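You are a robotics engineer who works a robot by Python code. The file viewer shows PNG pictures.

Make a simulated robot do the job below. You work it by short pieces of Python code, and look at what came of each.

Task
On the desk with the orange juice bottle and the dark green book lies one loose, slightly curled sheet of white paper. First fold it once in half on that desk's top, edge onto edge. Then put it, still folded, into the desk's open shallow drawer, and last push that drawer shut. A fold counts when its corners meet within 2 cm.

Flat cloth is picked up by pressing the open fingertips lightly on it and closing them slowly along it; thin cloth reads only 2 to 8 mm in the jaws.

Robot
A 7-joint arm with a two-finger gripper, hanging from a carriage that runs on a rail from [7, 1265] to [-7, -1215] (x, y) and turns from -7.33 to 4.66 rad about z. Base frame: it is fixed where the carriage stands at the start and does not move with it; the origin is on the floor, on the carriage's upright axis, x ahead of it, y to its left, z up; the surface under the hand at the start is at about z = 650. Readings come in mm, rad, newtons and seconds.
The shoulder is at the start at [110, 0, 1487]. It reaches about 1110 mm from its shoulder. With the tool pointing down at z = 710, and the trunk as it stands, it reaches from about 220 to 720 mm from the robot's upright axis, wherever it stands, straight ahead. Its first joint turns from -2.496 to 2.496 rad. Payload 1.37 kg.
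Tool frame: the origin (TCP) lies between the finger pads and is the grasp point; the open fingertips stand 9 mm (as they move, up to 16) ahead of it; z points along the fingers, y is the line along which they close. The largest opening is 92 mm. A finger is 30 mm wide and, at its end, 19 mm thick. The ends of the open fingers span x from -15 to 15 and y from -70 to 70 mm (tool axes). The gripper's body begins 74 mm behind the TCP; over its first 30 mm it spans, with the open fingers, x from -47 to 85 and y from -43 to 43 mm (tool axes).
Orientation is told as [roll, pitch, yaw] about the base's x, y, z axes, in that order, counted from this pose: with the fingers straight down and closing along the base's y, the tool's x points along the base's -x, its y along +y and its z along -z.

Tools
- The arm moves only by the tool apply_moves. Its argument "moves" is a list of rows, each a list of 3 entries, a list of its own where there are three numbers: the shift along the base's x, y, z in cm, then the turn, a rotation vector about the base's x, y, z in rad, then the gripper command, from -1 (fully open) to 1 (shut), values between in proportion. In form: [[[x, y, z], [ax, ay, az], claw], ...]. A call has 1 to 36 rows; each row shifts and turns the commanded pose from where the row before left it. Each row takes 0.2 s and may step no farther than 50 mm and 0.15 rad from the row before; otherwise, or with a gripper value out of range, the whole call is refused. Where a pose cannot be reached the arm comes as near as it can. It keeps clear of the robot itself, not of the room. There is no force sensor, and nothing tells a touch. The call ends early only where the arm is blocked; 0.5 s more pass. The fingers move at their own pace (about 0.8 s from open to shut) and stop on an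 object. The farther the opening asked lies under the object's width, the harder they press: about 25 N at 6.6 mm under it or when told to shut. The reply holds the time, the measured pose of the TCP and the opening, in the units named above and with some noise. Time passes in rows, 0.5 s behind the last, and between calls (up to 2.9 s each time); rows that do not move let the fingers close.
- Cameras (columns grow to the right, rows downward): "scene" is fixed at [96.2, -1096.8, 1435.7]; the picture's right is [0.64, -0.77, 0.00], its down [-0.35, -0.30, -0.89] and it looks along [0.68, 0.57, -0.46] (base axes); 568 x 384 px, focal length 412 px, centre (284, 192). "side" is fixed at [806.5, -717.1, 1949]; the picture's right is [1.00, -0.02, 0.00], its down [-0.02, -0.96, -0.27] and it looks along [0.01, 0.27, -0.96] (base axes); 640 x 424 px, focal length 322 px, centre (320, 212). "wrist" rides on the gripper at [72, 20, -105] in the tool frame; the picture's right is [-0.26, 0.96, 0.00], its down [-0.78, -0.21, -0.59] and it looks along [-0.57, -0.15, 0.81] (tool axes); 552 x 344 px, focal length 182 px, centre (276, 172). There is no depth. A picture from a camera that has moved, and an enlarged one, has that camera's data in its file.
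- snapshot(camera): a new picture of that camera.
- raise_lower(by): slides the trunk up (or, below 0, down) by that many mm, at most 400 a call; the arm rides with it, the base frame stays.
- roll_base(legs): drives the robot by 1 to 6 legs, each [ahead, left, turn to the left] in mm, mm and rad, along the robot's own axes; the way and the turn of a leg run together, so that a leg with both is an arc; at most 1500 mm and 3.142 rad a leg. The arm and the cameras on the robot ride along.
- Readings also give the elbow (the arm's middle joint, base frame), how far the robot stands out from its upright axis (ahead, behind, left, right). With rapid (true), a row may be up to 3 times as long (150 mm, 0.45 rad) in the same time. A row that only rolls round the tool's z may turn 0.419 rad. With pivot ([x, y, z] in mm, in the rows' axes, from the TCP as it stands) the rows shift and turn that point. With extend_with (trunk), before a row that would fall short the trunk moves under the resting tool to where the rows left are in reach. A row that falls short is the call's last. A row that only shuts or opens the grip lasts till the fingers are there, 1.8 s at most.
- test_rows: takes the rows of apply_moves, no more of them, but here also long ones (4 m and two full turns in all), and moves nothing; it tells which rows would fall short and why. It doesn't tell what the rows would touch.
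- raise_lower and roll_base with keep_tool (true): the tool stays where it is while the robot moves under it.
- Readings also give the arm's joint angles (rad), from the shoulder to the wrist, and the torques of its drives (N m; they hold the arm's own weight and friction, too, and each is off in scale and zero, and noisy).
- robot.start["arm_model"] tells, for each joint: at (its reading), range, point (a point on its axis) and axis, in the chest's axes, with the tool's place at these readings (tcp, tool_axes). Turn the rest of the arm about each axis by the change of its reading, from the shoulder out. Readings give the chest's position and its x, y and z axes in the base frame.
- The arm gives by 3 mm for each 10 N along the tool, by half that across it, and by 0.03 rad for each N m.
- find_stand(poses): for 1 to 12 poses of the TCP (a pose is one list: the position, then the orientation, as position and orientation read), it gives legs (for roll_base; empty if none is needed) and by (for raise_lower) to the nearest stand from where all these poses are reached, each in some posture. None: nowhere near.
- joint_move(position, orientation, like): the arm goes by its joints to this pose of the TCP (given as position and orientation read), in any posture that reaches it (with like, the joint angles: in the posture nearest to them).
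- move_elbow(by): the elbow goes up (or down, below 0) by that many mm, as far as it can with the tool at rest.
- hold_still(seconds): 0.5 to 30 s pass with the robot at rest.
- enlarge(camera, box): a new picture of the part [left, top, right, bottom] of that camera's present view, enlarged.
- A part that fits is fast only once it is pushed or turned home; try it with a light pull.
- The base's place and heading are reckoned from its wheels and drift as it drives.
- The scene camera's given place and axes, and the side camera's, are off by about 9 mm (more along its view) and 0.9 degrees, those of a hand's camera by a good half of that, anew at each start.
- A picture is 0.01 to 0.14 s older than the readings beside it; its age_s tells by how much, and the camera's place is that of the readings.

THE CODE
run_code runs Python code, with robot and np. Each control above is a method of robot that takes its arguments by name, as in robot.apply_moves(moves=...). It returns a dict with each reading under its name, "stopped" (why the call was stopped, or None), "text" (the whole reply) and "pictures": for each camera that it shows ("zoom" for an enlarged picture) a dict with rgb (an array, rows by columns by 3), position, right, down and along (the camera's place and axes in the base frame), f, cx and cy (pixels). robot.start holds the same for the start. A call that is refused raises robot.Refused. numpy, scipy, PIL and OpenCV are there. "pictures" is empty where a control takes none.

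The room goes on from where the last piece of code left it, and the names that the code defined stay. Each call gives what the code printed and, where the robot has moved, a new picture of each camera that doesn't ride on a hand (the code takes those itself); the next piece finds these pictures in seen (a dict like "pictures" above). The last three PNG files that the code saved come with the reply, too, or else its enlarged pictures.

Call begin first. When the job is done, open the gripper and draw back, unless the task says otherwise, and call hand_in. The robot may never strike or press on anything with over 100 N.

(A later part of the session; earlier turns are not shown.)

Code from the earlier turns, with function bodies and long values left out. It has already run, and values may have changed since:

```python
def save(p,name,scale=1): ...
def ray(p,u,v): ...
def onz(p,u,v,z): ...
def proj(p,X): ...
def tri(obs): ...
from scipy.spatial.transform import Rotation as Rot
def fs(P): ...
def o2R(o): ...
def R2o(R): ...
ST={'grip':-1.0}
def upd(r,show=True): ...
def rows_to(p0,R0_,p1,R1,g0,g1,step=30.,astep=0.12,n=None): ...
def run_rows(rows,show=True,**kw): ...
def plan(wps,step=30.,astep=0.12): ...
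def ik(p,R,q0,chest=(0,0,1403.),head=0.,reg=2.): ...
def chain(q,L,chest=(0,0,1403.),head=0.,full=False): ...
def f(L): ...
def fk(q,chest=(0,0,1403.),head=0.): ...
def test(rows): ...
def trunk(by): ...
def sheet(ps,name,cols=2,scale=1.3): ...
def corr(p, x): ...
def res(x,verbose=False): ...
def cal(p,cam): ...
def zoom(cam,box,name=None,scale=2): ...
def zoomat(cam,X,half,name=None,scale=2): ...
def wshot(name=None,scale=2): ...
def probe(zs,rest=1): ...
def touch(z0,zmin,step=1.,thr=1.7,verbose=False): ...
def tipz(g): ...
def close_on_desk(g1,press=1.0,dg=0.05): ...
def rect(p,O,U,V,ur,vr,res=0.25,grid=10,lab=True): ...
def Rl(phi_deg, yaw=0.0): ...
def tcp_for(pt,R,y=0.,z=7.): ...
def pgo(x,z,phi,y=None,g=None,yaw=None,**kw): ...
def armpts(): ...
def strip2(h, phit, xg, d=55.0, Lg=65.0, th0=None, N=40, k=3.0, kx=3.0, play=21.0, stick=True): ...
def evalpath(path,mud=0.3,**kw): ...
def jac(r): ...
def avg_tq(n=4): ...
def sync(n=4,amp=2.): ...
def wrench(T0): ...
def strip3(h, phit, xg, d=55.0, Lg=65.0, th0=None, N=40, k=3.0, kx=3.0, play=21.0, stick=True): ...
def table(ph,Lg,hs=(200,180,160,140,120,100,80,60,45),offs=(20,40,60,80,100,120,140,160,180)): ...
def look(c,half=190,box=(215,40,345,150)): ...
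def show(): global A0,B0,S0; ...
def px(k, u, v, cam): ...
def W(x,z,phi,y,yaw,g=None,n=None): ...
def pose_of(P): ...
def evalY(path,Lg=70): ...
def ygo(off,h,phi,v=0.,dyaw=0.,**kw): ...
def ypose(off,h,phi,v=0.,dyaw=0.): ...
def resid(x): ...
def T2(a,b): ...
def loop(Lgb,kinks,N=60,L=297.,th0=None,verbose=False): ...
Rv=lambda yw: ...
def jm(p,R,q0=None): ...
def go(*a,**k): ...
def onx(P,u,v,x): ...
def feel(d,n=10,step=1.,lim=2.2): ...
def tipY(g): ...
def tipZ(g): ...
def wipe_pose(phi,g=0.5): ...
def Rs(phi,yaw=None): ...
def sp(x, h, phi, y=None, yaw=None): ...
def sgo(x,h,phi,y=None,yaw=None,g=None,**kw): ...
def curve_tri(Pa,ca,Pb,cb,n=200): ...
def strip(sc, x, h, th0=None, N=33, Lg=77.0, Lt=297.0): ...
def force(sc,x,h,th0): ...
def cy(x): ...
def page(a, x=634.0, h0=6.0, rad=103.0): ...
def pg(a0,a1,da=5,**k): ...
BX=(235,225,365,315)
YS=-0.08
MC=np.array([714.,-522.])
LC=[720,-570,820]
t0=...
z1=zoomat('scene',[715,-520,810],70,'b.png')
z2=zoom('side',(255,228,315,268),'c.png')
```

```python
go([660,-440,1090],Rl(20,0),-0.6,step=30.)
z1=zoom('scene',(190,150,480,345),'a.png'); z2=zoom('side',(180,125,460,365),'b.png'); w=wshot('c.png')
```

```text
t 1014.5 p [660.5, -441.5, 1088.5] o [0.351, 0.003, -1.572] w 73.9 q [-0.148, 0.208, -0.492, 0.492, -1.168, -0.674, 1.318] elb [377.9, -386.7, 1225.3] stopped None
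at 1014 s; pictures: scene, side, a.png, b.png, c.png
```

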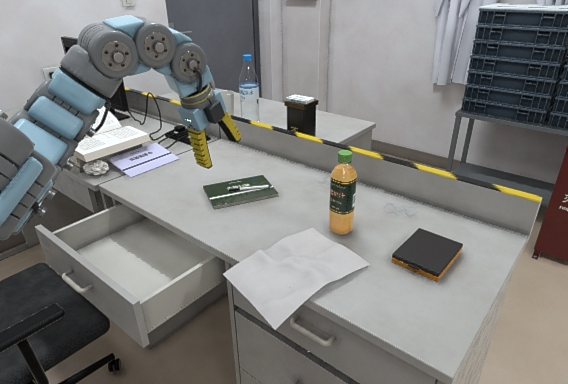

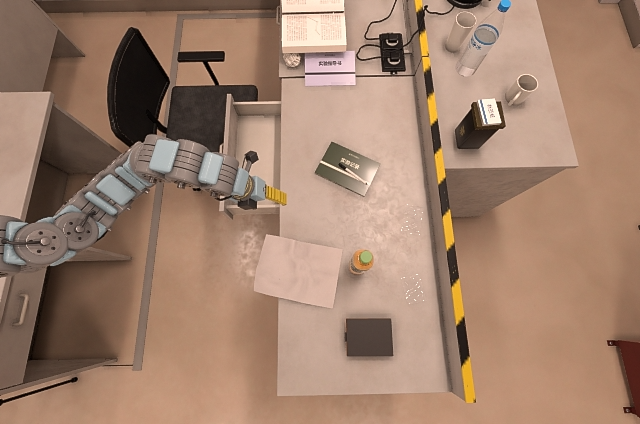

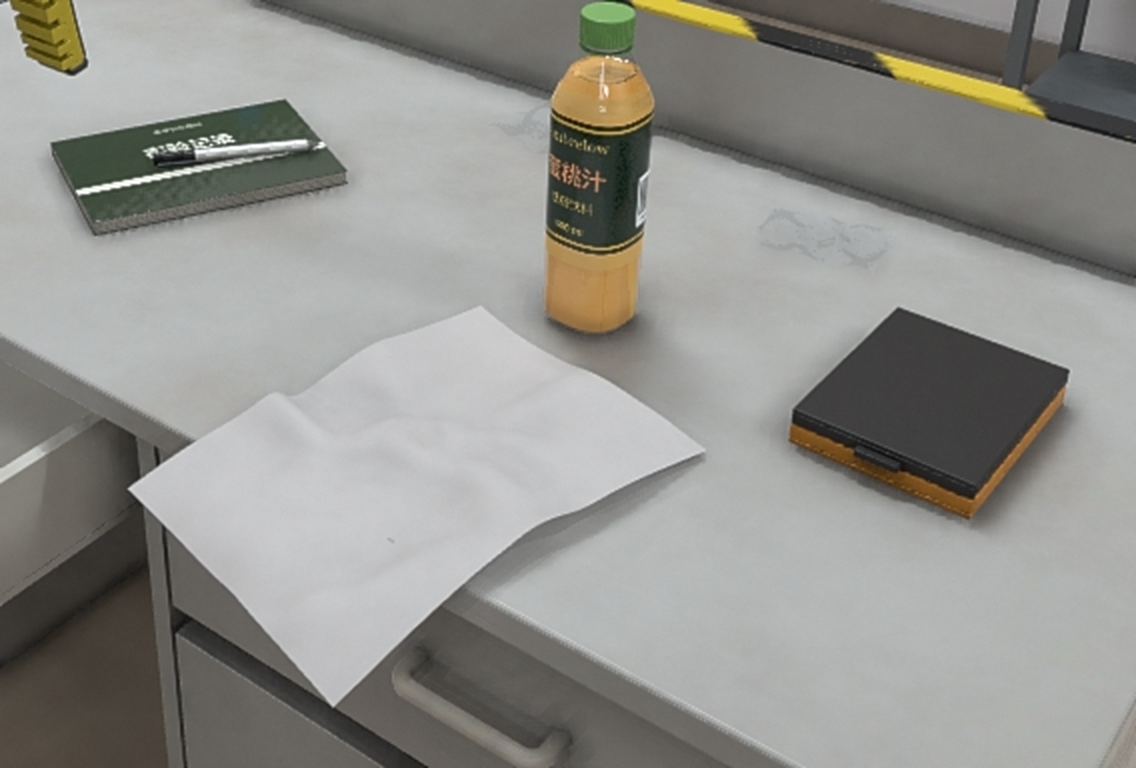

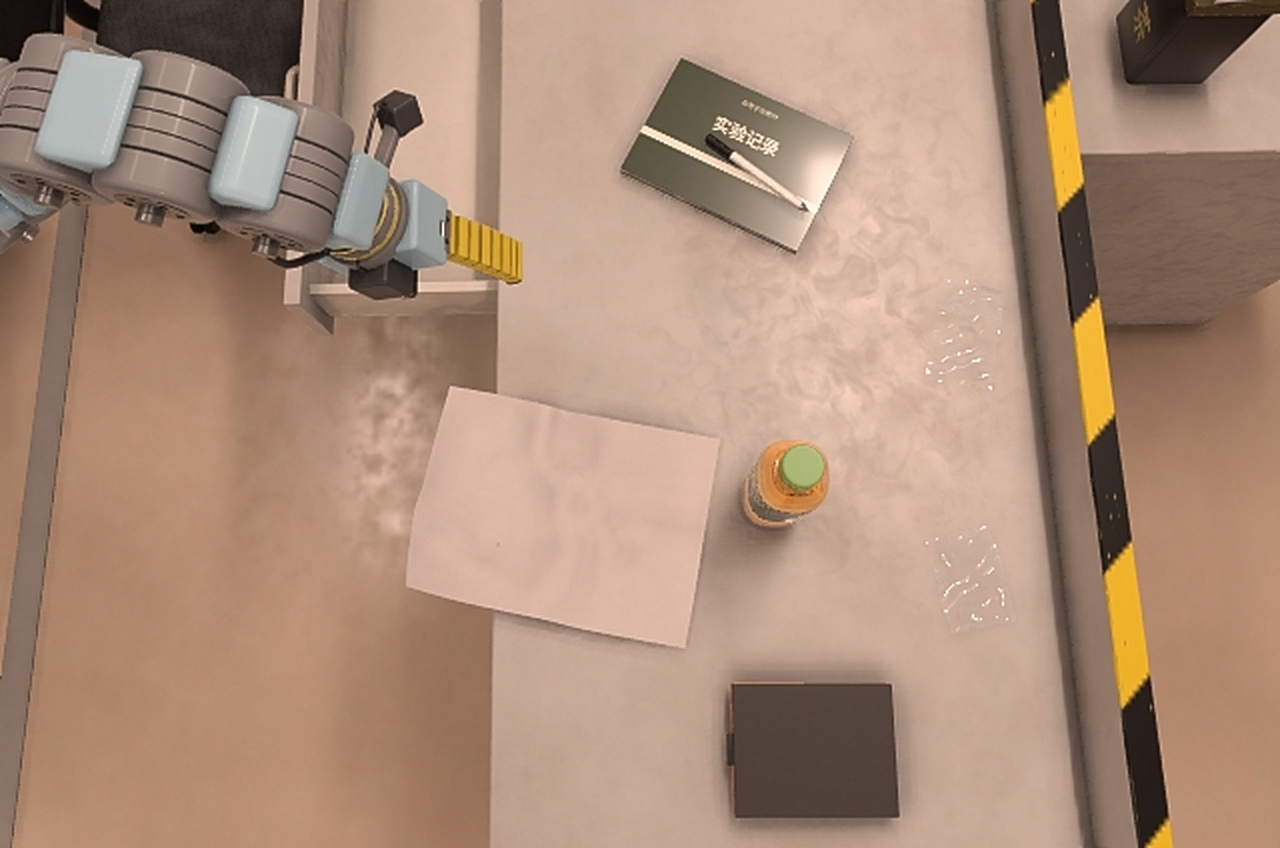

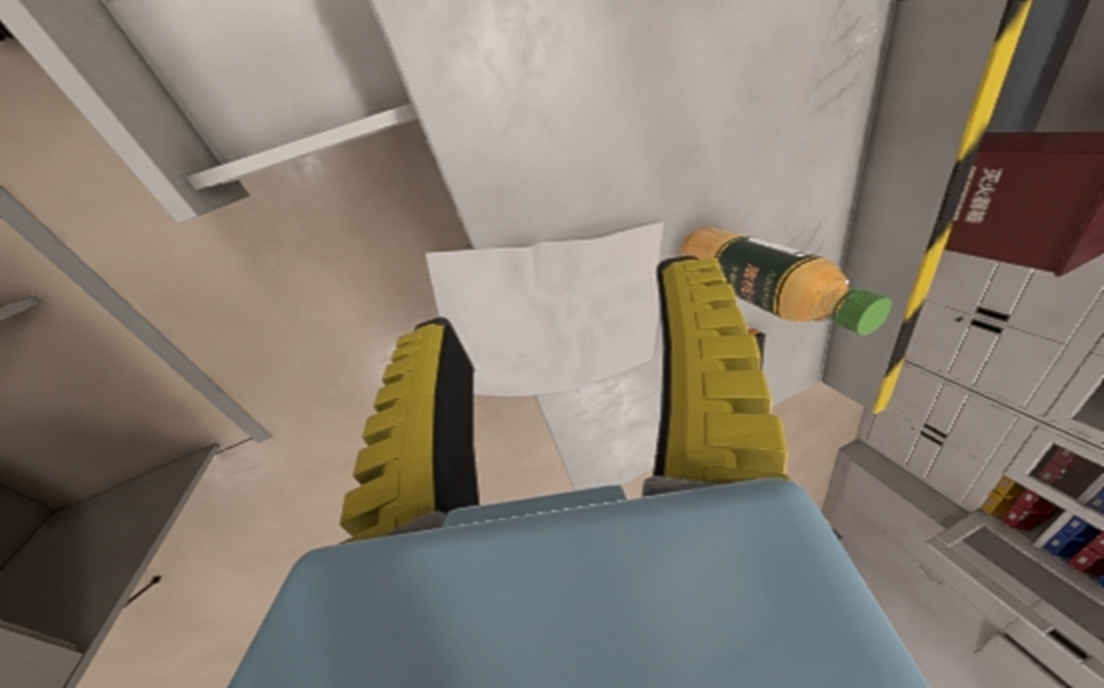

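```python
def TT(L):
    r=[T2(a,b) for a,b in L]; print(np.array([np.r_[x[0],x[1].sum()] for x in r]).round(1)); return np.array([x[0] for x in r])
C4=TT([((481,306),(719,438)),((706,453),(686,647)),((334,706),(406,585)),((130,488),(451,387))]); d=C4[0]+C4[1]-C4[2]-C4[3]; print(C4.mean(0),np.arctan2(d[1],d[0]))
BK=TT([((91,221),(621,171)),((346,172),(795,250)),((286,100),(853,133)),((52,142),(682,58))]); d=BK[1]+BK[2]-BK[0]-BK[3]; BYAW=np.arctan2(d[1],d[0]); print(BK.mean(0),BYAW)
CA=TT([((793,409),(733,684)),((976,489),(736,817)),((1069,371),(900,817)),((898,307),(892,684))]); d=CA[2]+CA[3]-CA[0]-CA[1]; print(CA.mean(0),np.arctan2(d[1],d[0]))
def eul(R): return [float(v) for v in Rot.from_matrix(R@o2R([0,0,0]).T).as_euler('xyz')]
def stand(L): 
    r=robot.find_stand(poses=[[float(v) for v in p]+eul(R) for p,R in L]); print(r['text'])
stand([([955,-831,838],Rs(35,0))])
stand([([955,-831,838],Rs(45,0)),([800,-800,838],Rs(45,0))])
stand([([940,-400,900],Rs(30,-0.49)),([760,-305,900],Rs(30,-0.49))])
stand([([850,-355,900],Rs(0,-0.49))])
stand([([850,-355,815],Rs(0,-0.49))])
```

```text
[[ 886.1 -537.   805.1    2.6]
 [ 845.1 -738.6  798.4    1.2]
 [ 565.6 -672.4  769.1    2.2]
 [ 609.4 -472.3  786.4    0.2]]
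[ 726.55  -605.075  789.75 ] -0.23114077241681907
[[ 790.7 -243.4  812.4    4.6]
 [ 974.6 -339.6  810.     1.6]
 [1046.9 -208.   809.     4.4]
 [ 862.6 -111.7  810.6    0.2]]
[ 918.7   -225.675  810.5  ] -0.4817315454837676
[[ 887.4 -772.9  823.1    1.6]
 [ 884.8 -888.9  821.     1.4]
 [1034.7 -892.1  822.2    0.8]
 [1037.1 -776.7  823.3    1.6]]
[ 961.   -832.65  822.4 ] -0.023360235821875387
legs: [[0.4, -75.6, 0.0]]
by: -300.0
legs: [[0.4, -75.6, 0.0]]
by: -300.0
legs: [[0.5, 149.4, 0.0]]
by: -300.0
legs: None
by: None
legs: None
by: None
at 1014 s; pictures: scene, side
```

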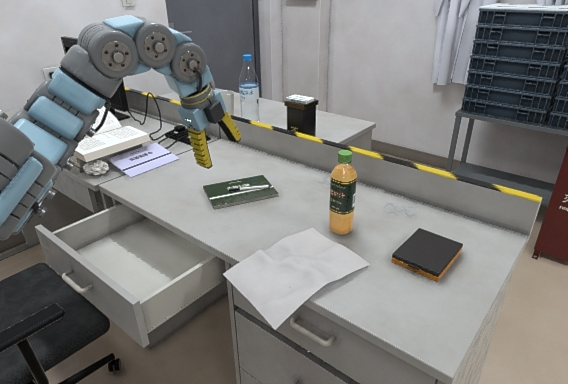

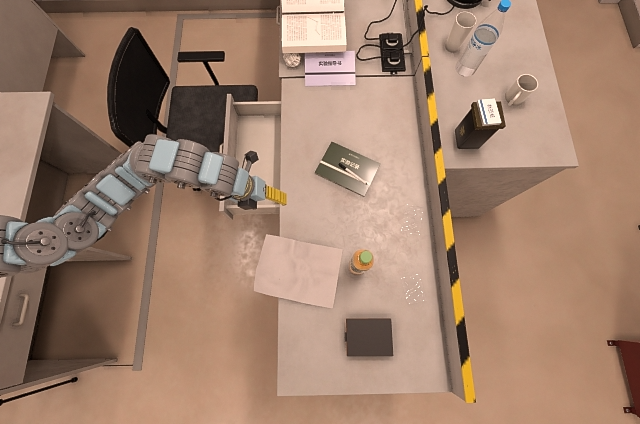

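```python
r=robot.roll_base(legs=[[0,85,0]]); upd(r,False); print(r['robot x, y, heading'],r['chest position'])
ST['cp']=ST['p'].copy(); ST['cR']=ST['R'].copy()
jm([700,-540,980],Rl(10,0.0),[0,0.25,0,0.4,0,-0.6,1.57])
trunk(1350-ST['r']['chest position'][2])
jm([726,-605,880],Rv(0.9),[0,0.35,0,0.2,0,-0.6,0.7]); sync()
print(test(plan([([726,-605,814],None,None,1),([765,-455,814],None,None,1),([765,-455,814],Rv(0),None,1),([765,-455,814],Rv(-0.92),None,1),([796,-424,814],None,None,1)])))
print(np.array(armpts()).round().tolist())
```

```text
[-6.0, -514.4, -0.003] [-2.4, -511.8, 1444.5]
like [-0.23  0.2   0.37  0.41  0.72 -0.68  1.83] 0.04
t 1020.8 p [700.0, -540.0, 980.5] o [0.177, -0.003, -1.568] w 73.9 q [-0.374, 0.19, 0.497, 0.382, 0.913, -0.651, 1.868] elb [447.4, -601.0, 1174.2] stopped None
t 1022.7 p [699.9, -540.5, 980.8] o [0.177, -0.003, -1.568] w 73.9 q [-0.461, 0.225, 0.625, 0.374, 1.124, -0.684, 1.897] elb [452.8, -613.6, 1159.0] stopped None
[-2.9, -514.3, 1352.4] [-268.0, 313.0]
like [-0.26  0.28  0.35  0.28  0.49 -0.68  0.61] 0.04
t 1025.2 p [726.2, -604.2, 880.6] o [0.001, 0.0, -0.67] w 73.9 q [-0.414, 0.288, 0.443, 0.241, 0.578, -0.656, 0.576] elb [502.1, -584.6, 1115.4] stopped None
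sync [-0.375 -0.25  -0.75 ] [0.554 0.802 0.82 ] [-0.001  0.002 -0.002]
every row is in reach
[[107.0, -514.0, 1437.0], [107.0, -514.0, 1352.0], [124.0, -504.0, 1287.0], [157.0, -484.0, 1230.0], [202.0, -457.0, 1187.0], [259.0, -462.0, 1150.0], [313.0, -498.0, 1127.0], [372.0, -529.0, 1116.0], [436.0, -553.0, 1116.0], [501.0, -571.0, 1127.0], [565.0, -580.0, 1149.0], [622.0, -589.0, 1169.0], [686.0, -598.0, 1149.0], [726.0, -604.0, 1094.0], [726.0, -604.0, 1034.0]]
at 1028 s; pictures: scene, side
```

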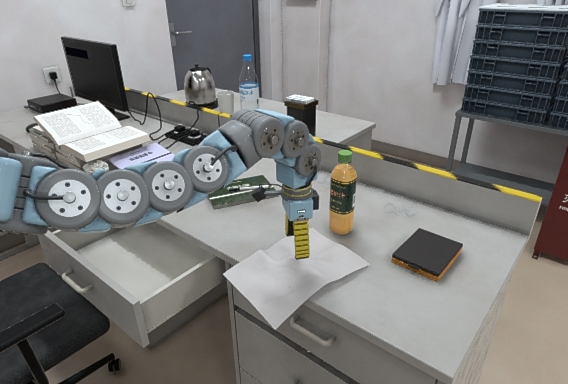

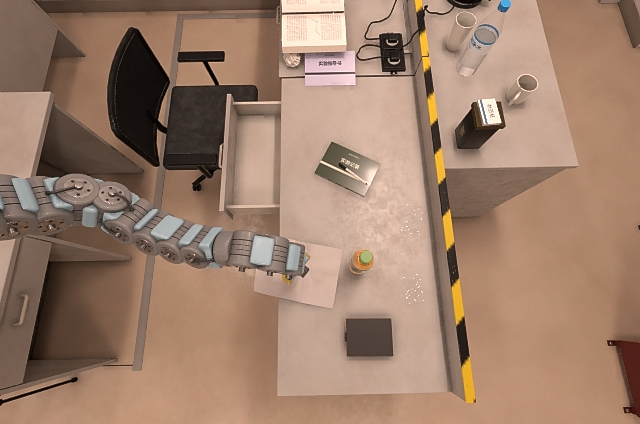

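```python
LC=[760,-520,820]; BX=(235,165,385,315)
go([726,-605,835],step=15.,show=False); go([726,-605,817.5],step=3.); look(LC,230,BX)
go([746,-545,817.5],step=8.); look(LC,230,BX)
show()
```

```text
t 1030.1 p [725.2, -605.2, 817.7] o [-0.001, 0.001, -0.672] w 73.9 q [-0.513, 0.295, 0.456, 0.161, 0.531, -0.574, 0.489] elb [504.6, -563.3, 1092.8] stopped None
t 1032.4 p [745.7, -544.8, 817.2] o [-0.002, -0.001, -0.672] w 73.7 q [-0.548, 0.326, 0.405, 0.138, 0.417, -0.56, 0.548] elb [522.7, -519.7, 1104.6] stopped None
at 1033 s; pictures: scene, side, a.png, b.png, c.png
```

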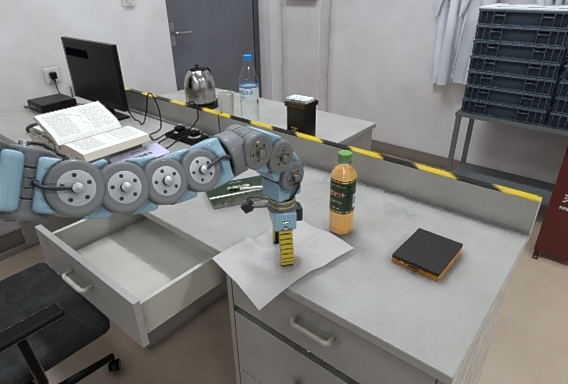

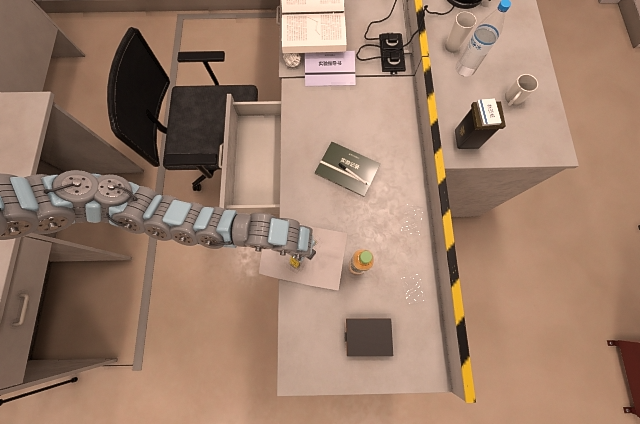

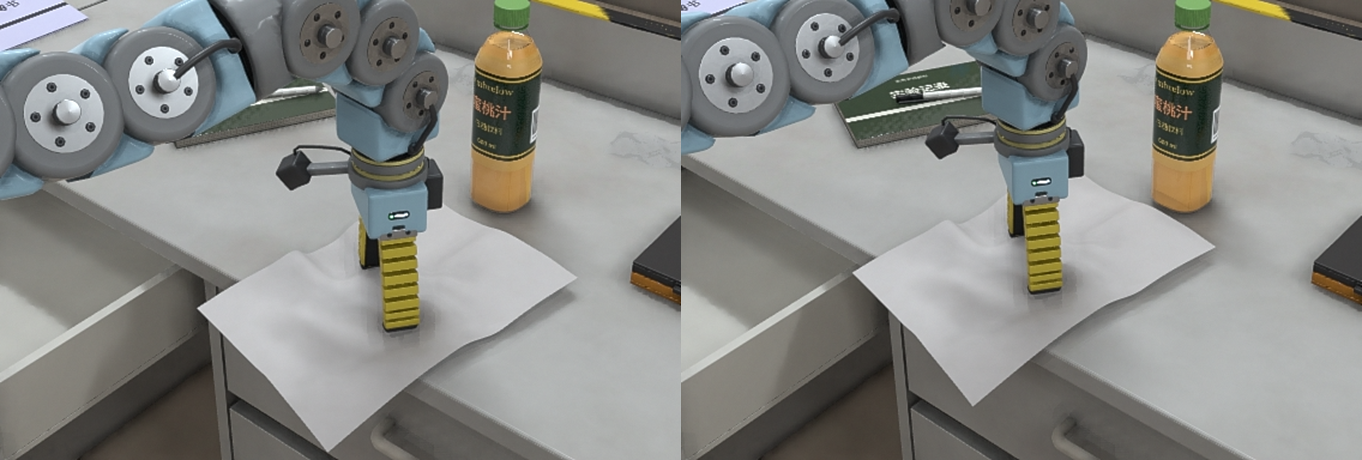

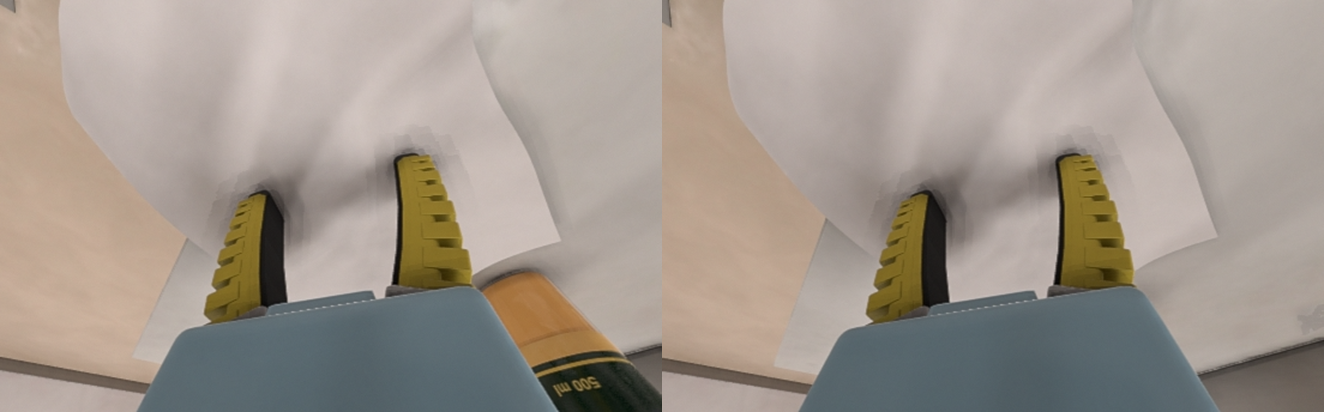

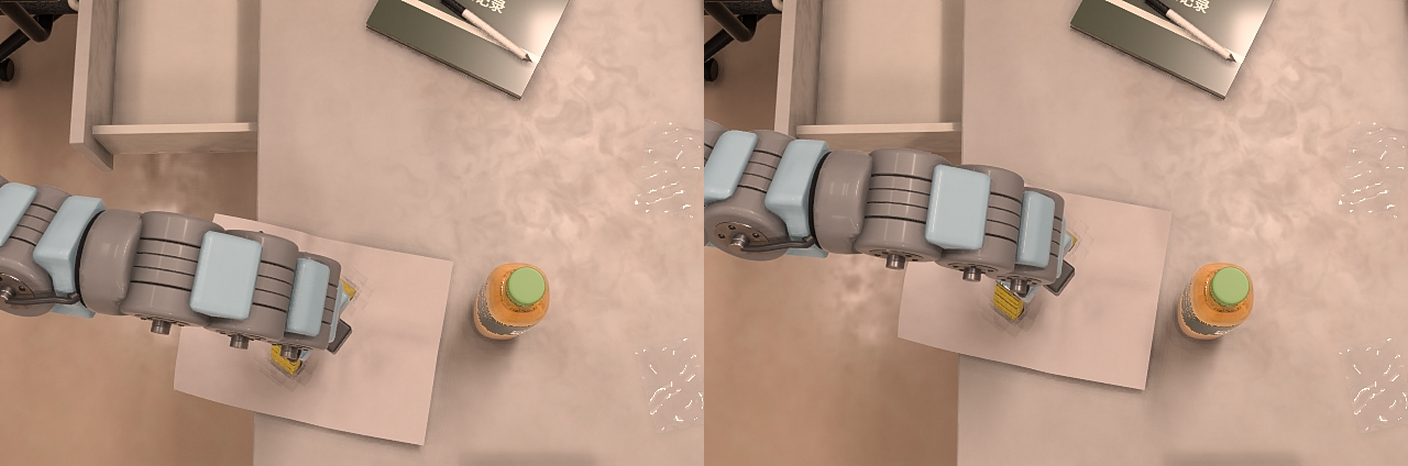

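```python
LC=[780,-450,820]; BX=(235,150,385,300)
go([765,-455,817.5],step=8.); look(LC,230,BX)
for a in (0.3,-0.3,-0.92):
    go([765,-455,817.5],Rv(a),astep=0.06); look(LC,230,BX)
show()
```

```text
t 1035.4 p [765.9, -456.4, 818.4] o [-0.001, -0.001, -0.672] w 73.8 q [-0.581, 0.375, 0.325, 0.094, 0.264, -0.527, 0.651] elb [542.3, -452.5, 1121.0] stopped None
t 1037.9 p [765.7, -456.3, 818.2] o [0.003, 0.004, -1.265] w 73.8 q [-0.639, 0.443, 0.358, -0.009, 0.168, -0.45, 1.164] elb [556.2, -436.6, 1161.3] stopped None
t 1040.8 p [766.3, -455.4, 817.6] o [0.004, 0.002, -1.866] w 73.8 q [-0.63, 0.464, 0.353, -0.037, 0.124, -0.428, 1.756] elb [560.8, -433.5, 1174.5] stopped None
t 1043.3 p [766.5, -454.0, 817.0] o [0.002, -0.001, -2.488] w 73.8 q [-0.613, 0.464, 0.34, -0.038, 0.113, -0.426, 2.389] elb [563.5, -436.6, 1172.7] stopped None
at 1044 s; pictures: scene, side, a.png, b.png, c.png
```

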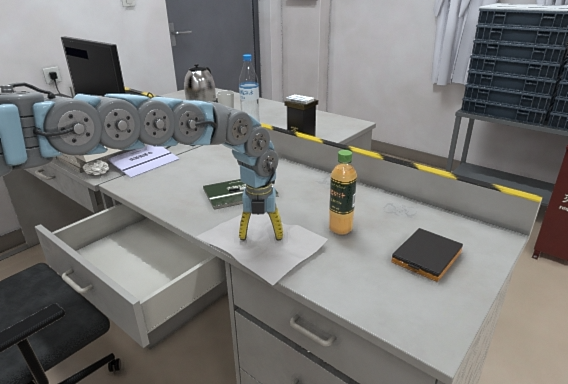

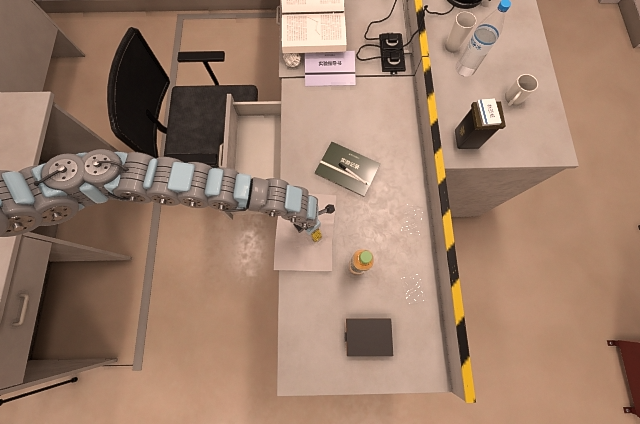

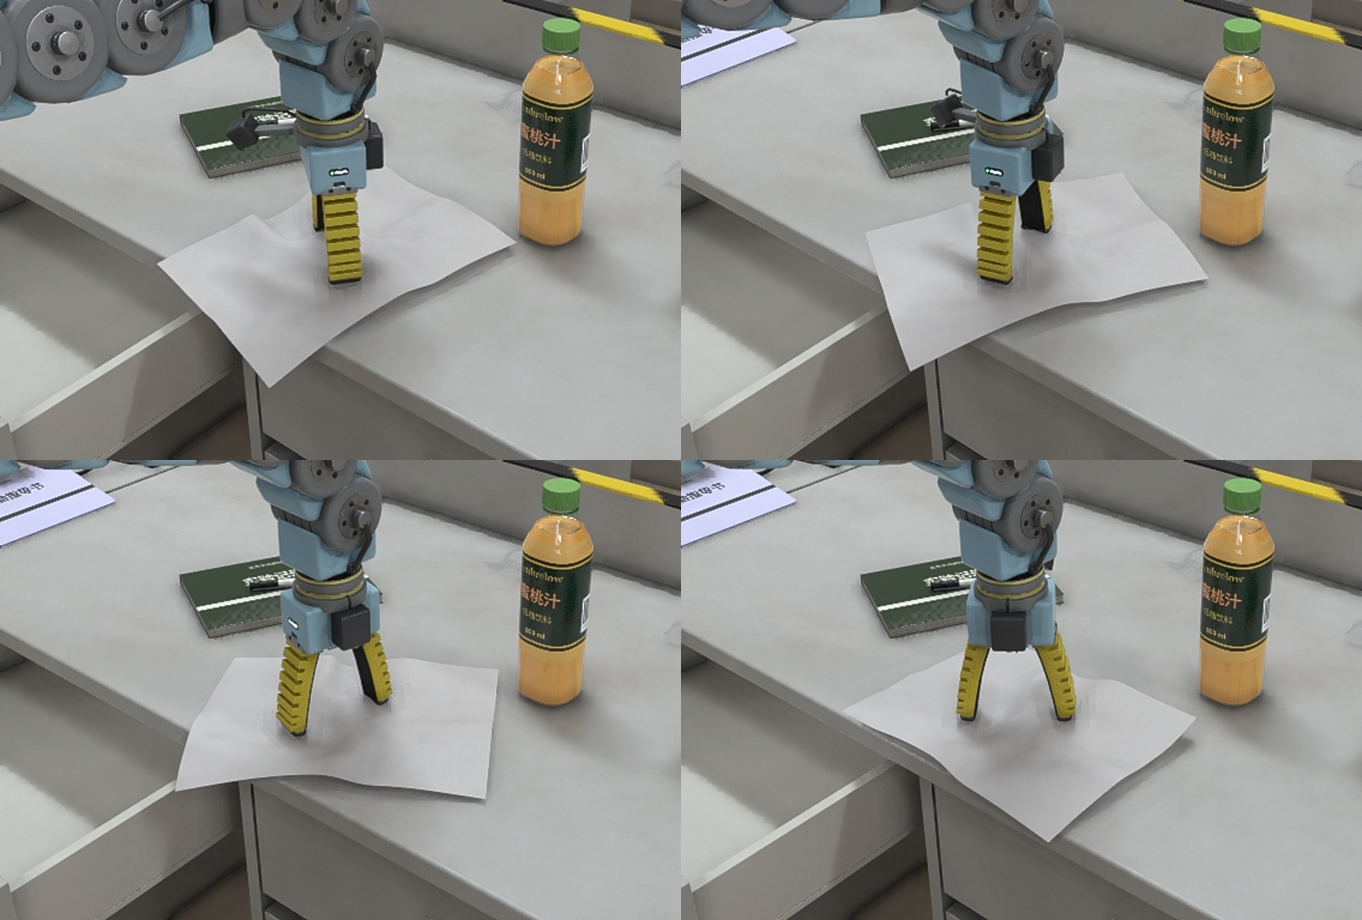

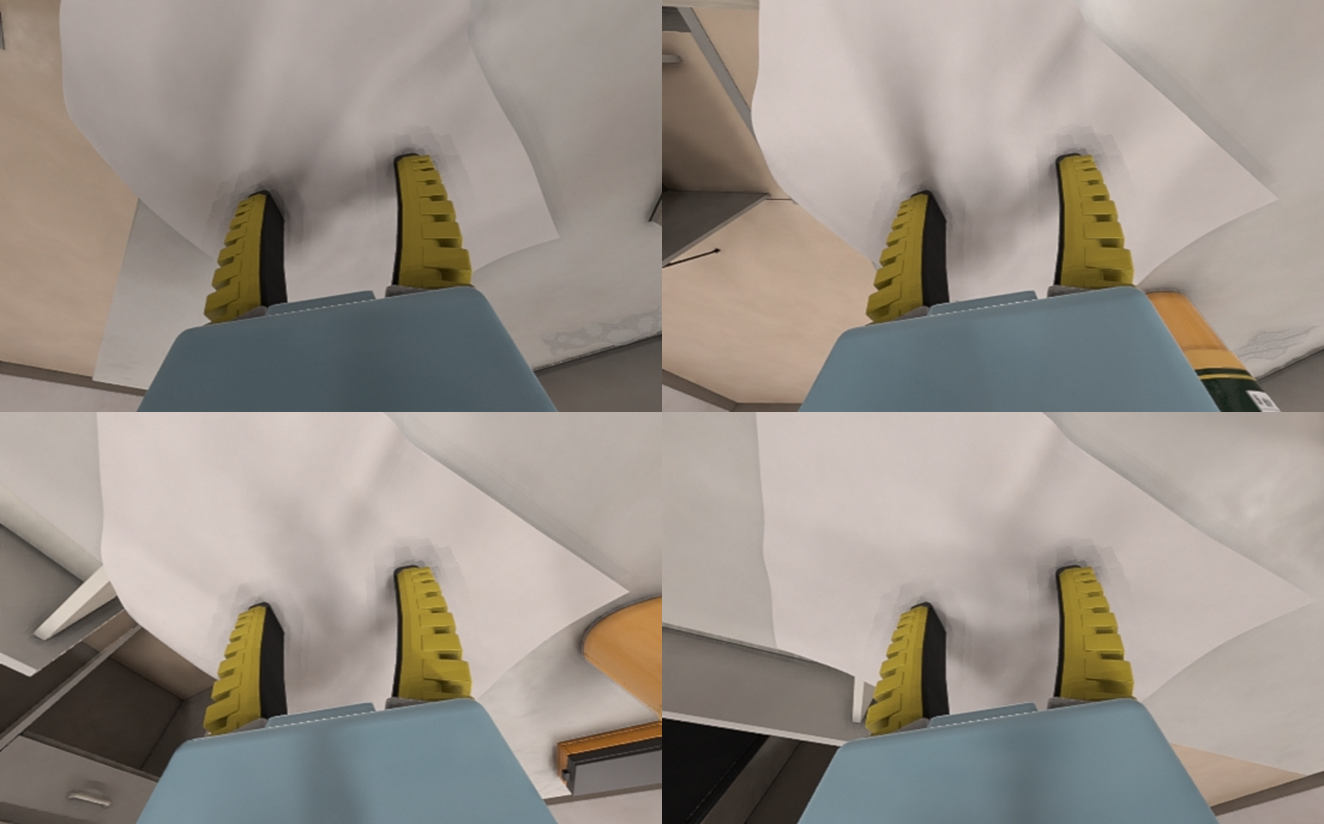

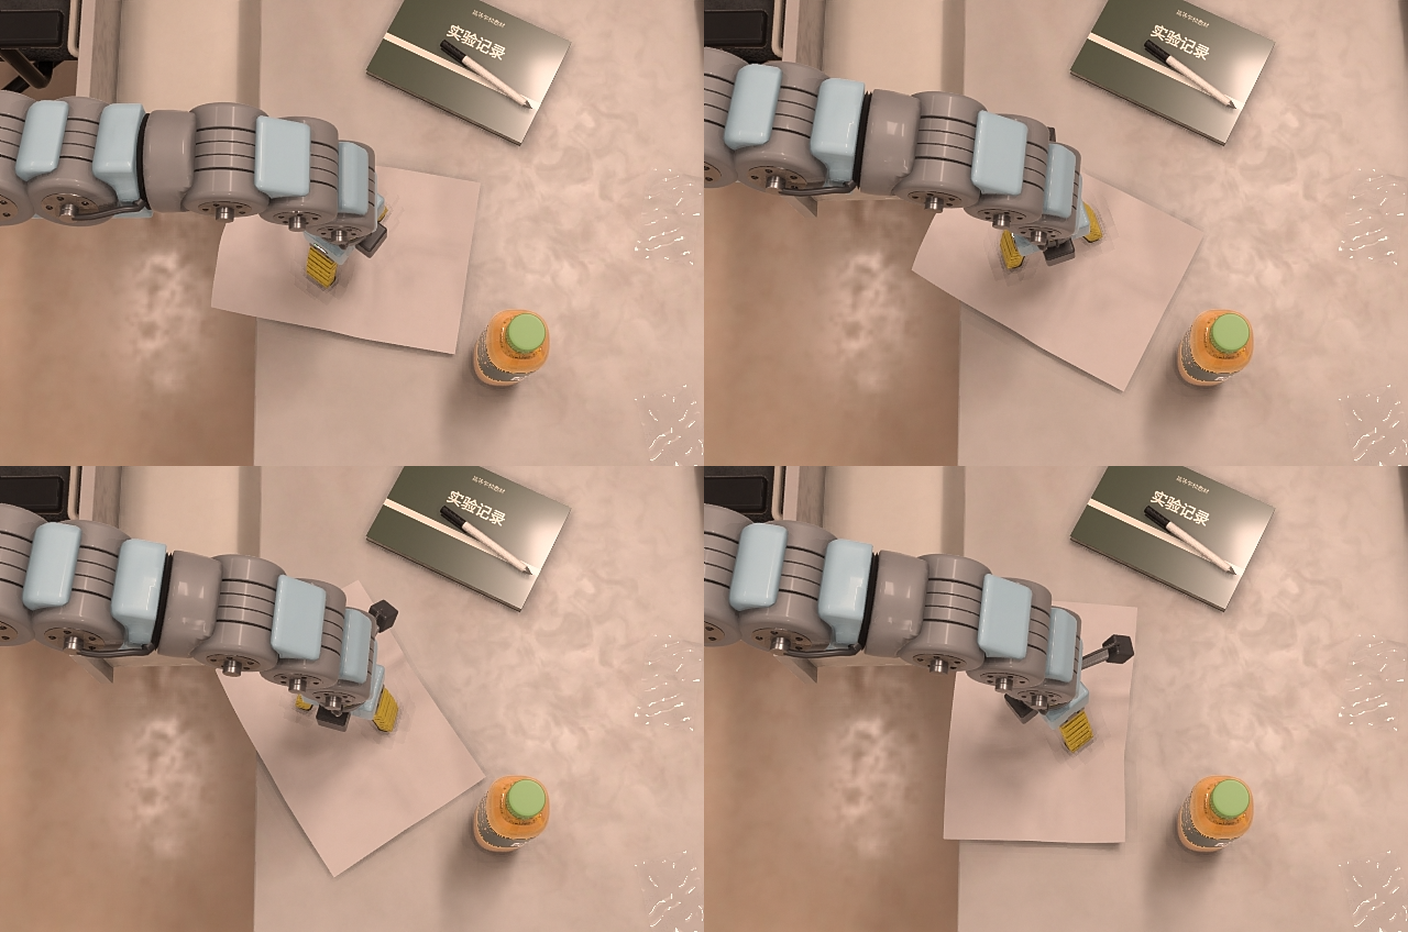

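```python
go([768,-452,817.2],Rv(-1.37),astep=0.06)
z1=zoomat('scene',LC,200,'a.png'); z2=zoom('side',(235,160,395,300),'b.png')
```

```text
t 1045.5 p [768.2, -451.7, 815.5] o [0.005, -0.002, -2.933] w 73.8 q [-0.586, 0.461, 0.319, -0.03, 0.112, -0.433, 2.854] elb [565.2, -434.3, 1171.2] stopped None
at 1046 s; pictures: scene, side, a.png, b.png
```

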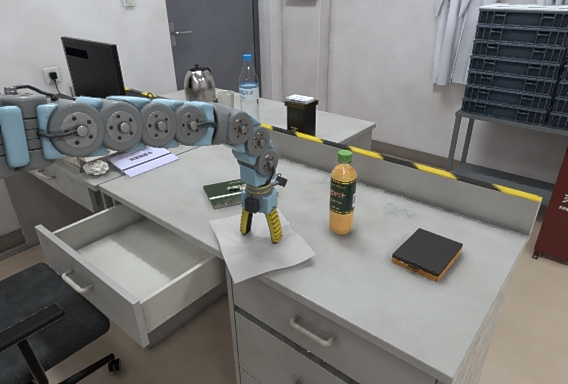

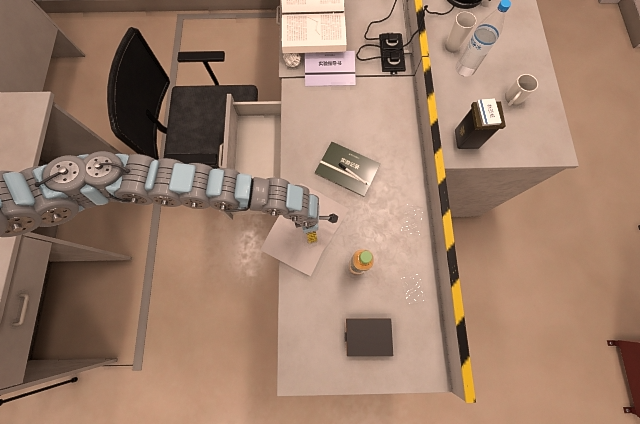

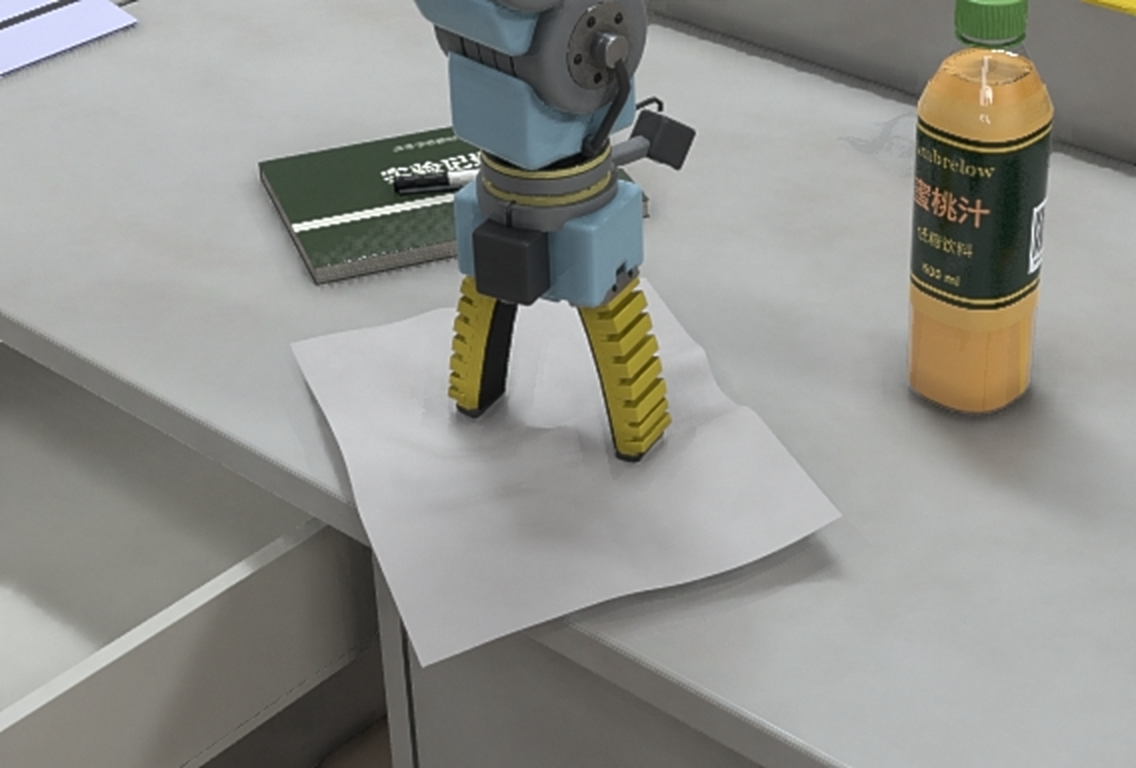

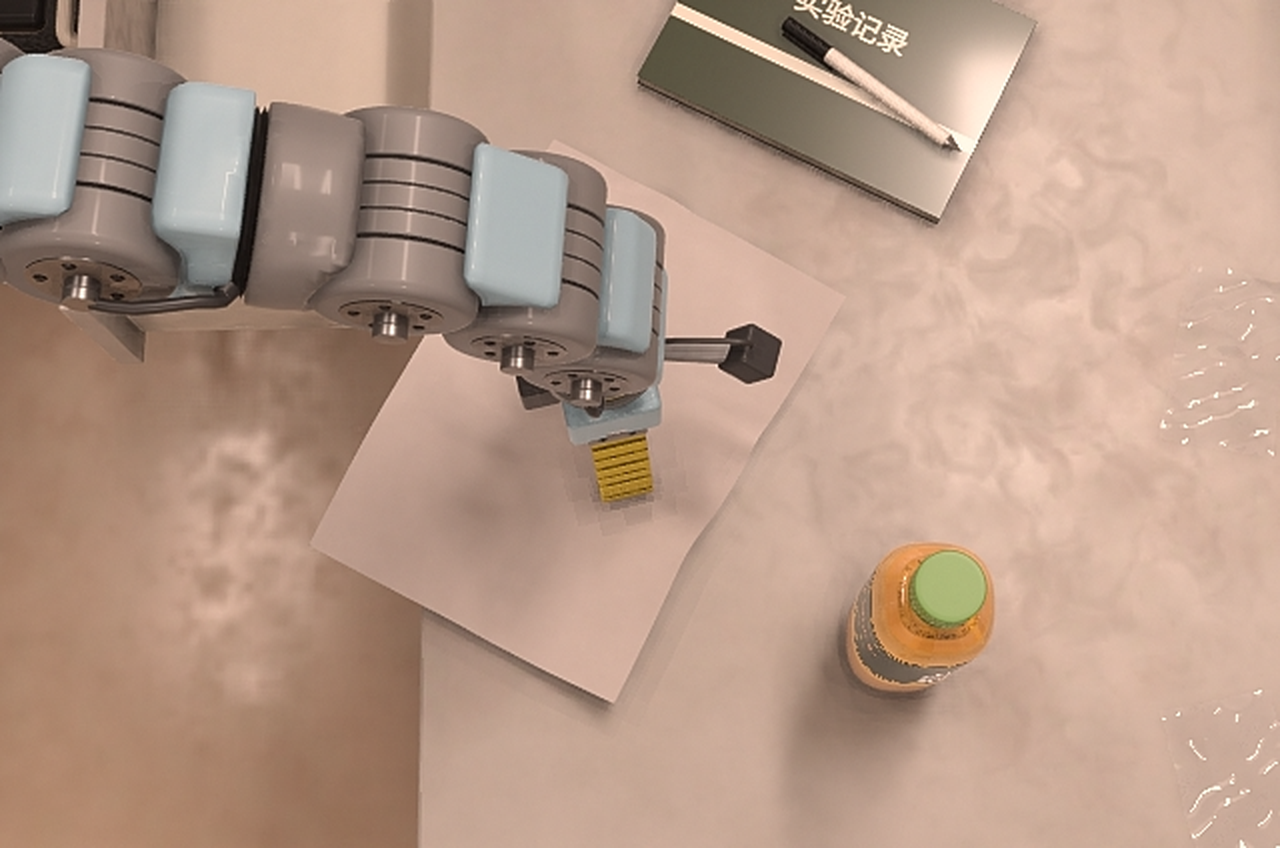

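```python
E_=np.array([np.cos(BYAW),np.sin(BYAW)]); N_=np.array([E_[1],-E_[0]]); B0_=BK[0,:2].copy()
def bc(X): X=np.atleast_2d(X); return np.c_[(X[:,:2]-B0_)@E_,(X[:,:2]-B0_)@N_,X[:,2]-800].round(1)
def bw(e,n,z): return np.r_[B0_+e*E_+n*N_,z]
P=TT([((290,343),(553,141)),((843,516),(613,703)),((423,666),(312,544))]); P=np.r_[P,[onz(z2,846/2,296/2,799)]]
print(bc(P)); print(bc(BK))
ctr=bc(P).mean(0); print(ctr)
tgt=ST['cp'][:2]+(90-ctr[0])*E_+(160-ctr[1])*N_; print(tgt)
print(test(plan([([*tgt,817.2],None,None,None)])))
```

```text
[[ 737.8 -279.1  799.8    0.2]
 [ 770.7 -630.5  823.8    1.4]
 [ 592.3 -530.5  799.3    0. ]]
[[-30.3  56.1  -0.2]
 [161.6 352.3  23.8]
 [-42.8 346.3  -0.7]
 [177.9  67.1  -1. ]]
[[   0.     0.    12.4]
 [ 207.5    0.    10. ]
 [ 210.6 -150.1    9. ]
 [   2.7 -150.    10.6]]
[ 66.6   205.45    5.475]
[ 809.795 -422.564]
would fall short: row 2 (row 2: joint 7 at its end (1 is at the shoulder); short by 20.0 mm and 0.0 rad; the last pose is in reach with the trunk moved by -100.0 mm; with extend_with the robot looks for a place from which the rows are in reach)
at 1046 s; pictures: scene, side
```

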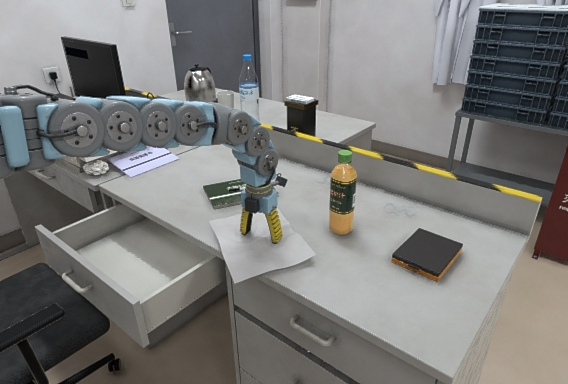

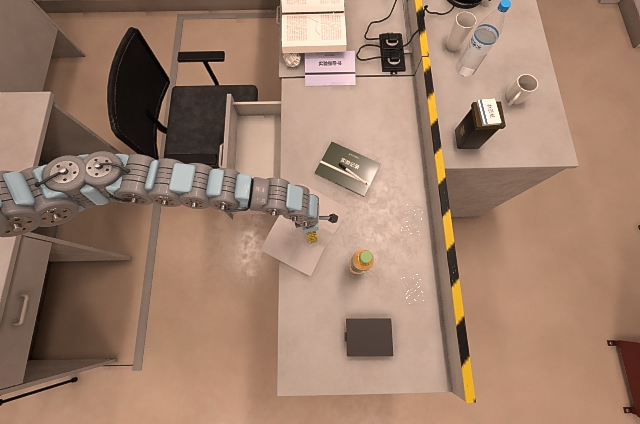

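```python
go(ST['cp']+[0,0,25],step=6.,show=False); go([750,-455,890],step=20.,show=False)
trunk(-70); 
jm([750,-455,880],Rs(0,BYAW-0.05),[0,0.35,0,0.2,0,-0.6,0.5]); sync()
p0=bw(62,205,817.2); p1=bw(62+23,205-47,817.2); print(p0,p1)
print(test(plan([(p0,None,None,1),(p1,Rs(0,BYAW),None,1)])))
go([p0[0],p0[1],835],step=15.,show=False); go(p0,step=3.)
go(p1,Rs(0,BYAW),step=6.)
go(p1+[0,0,25],step=5.,show=False); go(p1+[-60,0,130],Rs(15,BYAW),step=25.)
z1=zoomat('scene',[800,-420,820],200,'a.png'); z2=zoom('side',(235,160,395,300),'b.png'); w=wshot('c.png')
```

```text
t 1050.6 p [751.8, -454.9, 889.5] o [0.003, 0.003, -2.943] w 73.8 q [-0.932, 0.565, 0.567, -0.035, -0.119, -0.496, 2.751] elb [535.5, -411.8, 1212.7] stopped None
[-4.5, -514.2, 1280.3] [-198.0, 383.0]
like [ 0.51  0.36 -0.47  0.21 -0.45 -0.68  0.67] 0.04
t 1056.4 p [749.5, -453.5, 880.6] o [-0.002, 0.001, -0.529] w 73.8 q [0.606, 0.372, -0.513, 0.171, -0.424, -0.658, 0.723] elb [527.5, -501.1, 1115.2] stopped None
sync [ 0.375 -1.725 -0.825] [0.798 0.65  0.482] [ 0.    -0.    -0.002]
[ 750.665 -453.795  817.2  ] [ 792.823 -422.8    817.2  ]
every row is in reach
t 1061.2 p [750.2, -452.9, 817.4] o [-0.002, 0.001, -0.529] w 73.8 q [0.627, 0.377, -0.497, 0.113, -0.374, -0.586, 0.775] elb [529.9, -507.8, 1092.1] stopped None
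t 1064.0 p [792.8, -423.5, 816.8] o [0.001, 0.005, -0.483] w 73.8 q [0.276, 0.459, -0.279, 0.042, -0.099, -0.525, 0.75] elb [579.8, -481.2, 1119.5] stopped None
t 1067.3 p [733.0, -424.8, 946.6] o [0.009, -0.262, -0.484] w 73.8 q [0.422, 0.276, -0.641, 0.305, -1.108, -0.67, 0.421] elb [458.3, -390.2, 1113.5] stopped None
at 1067 s; pictures: scene, side, a.png, b.png, c.png
```

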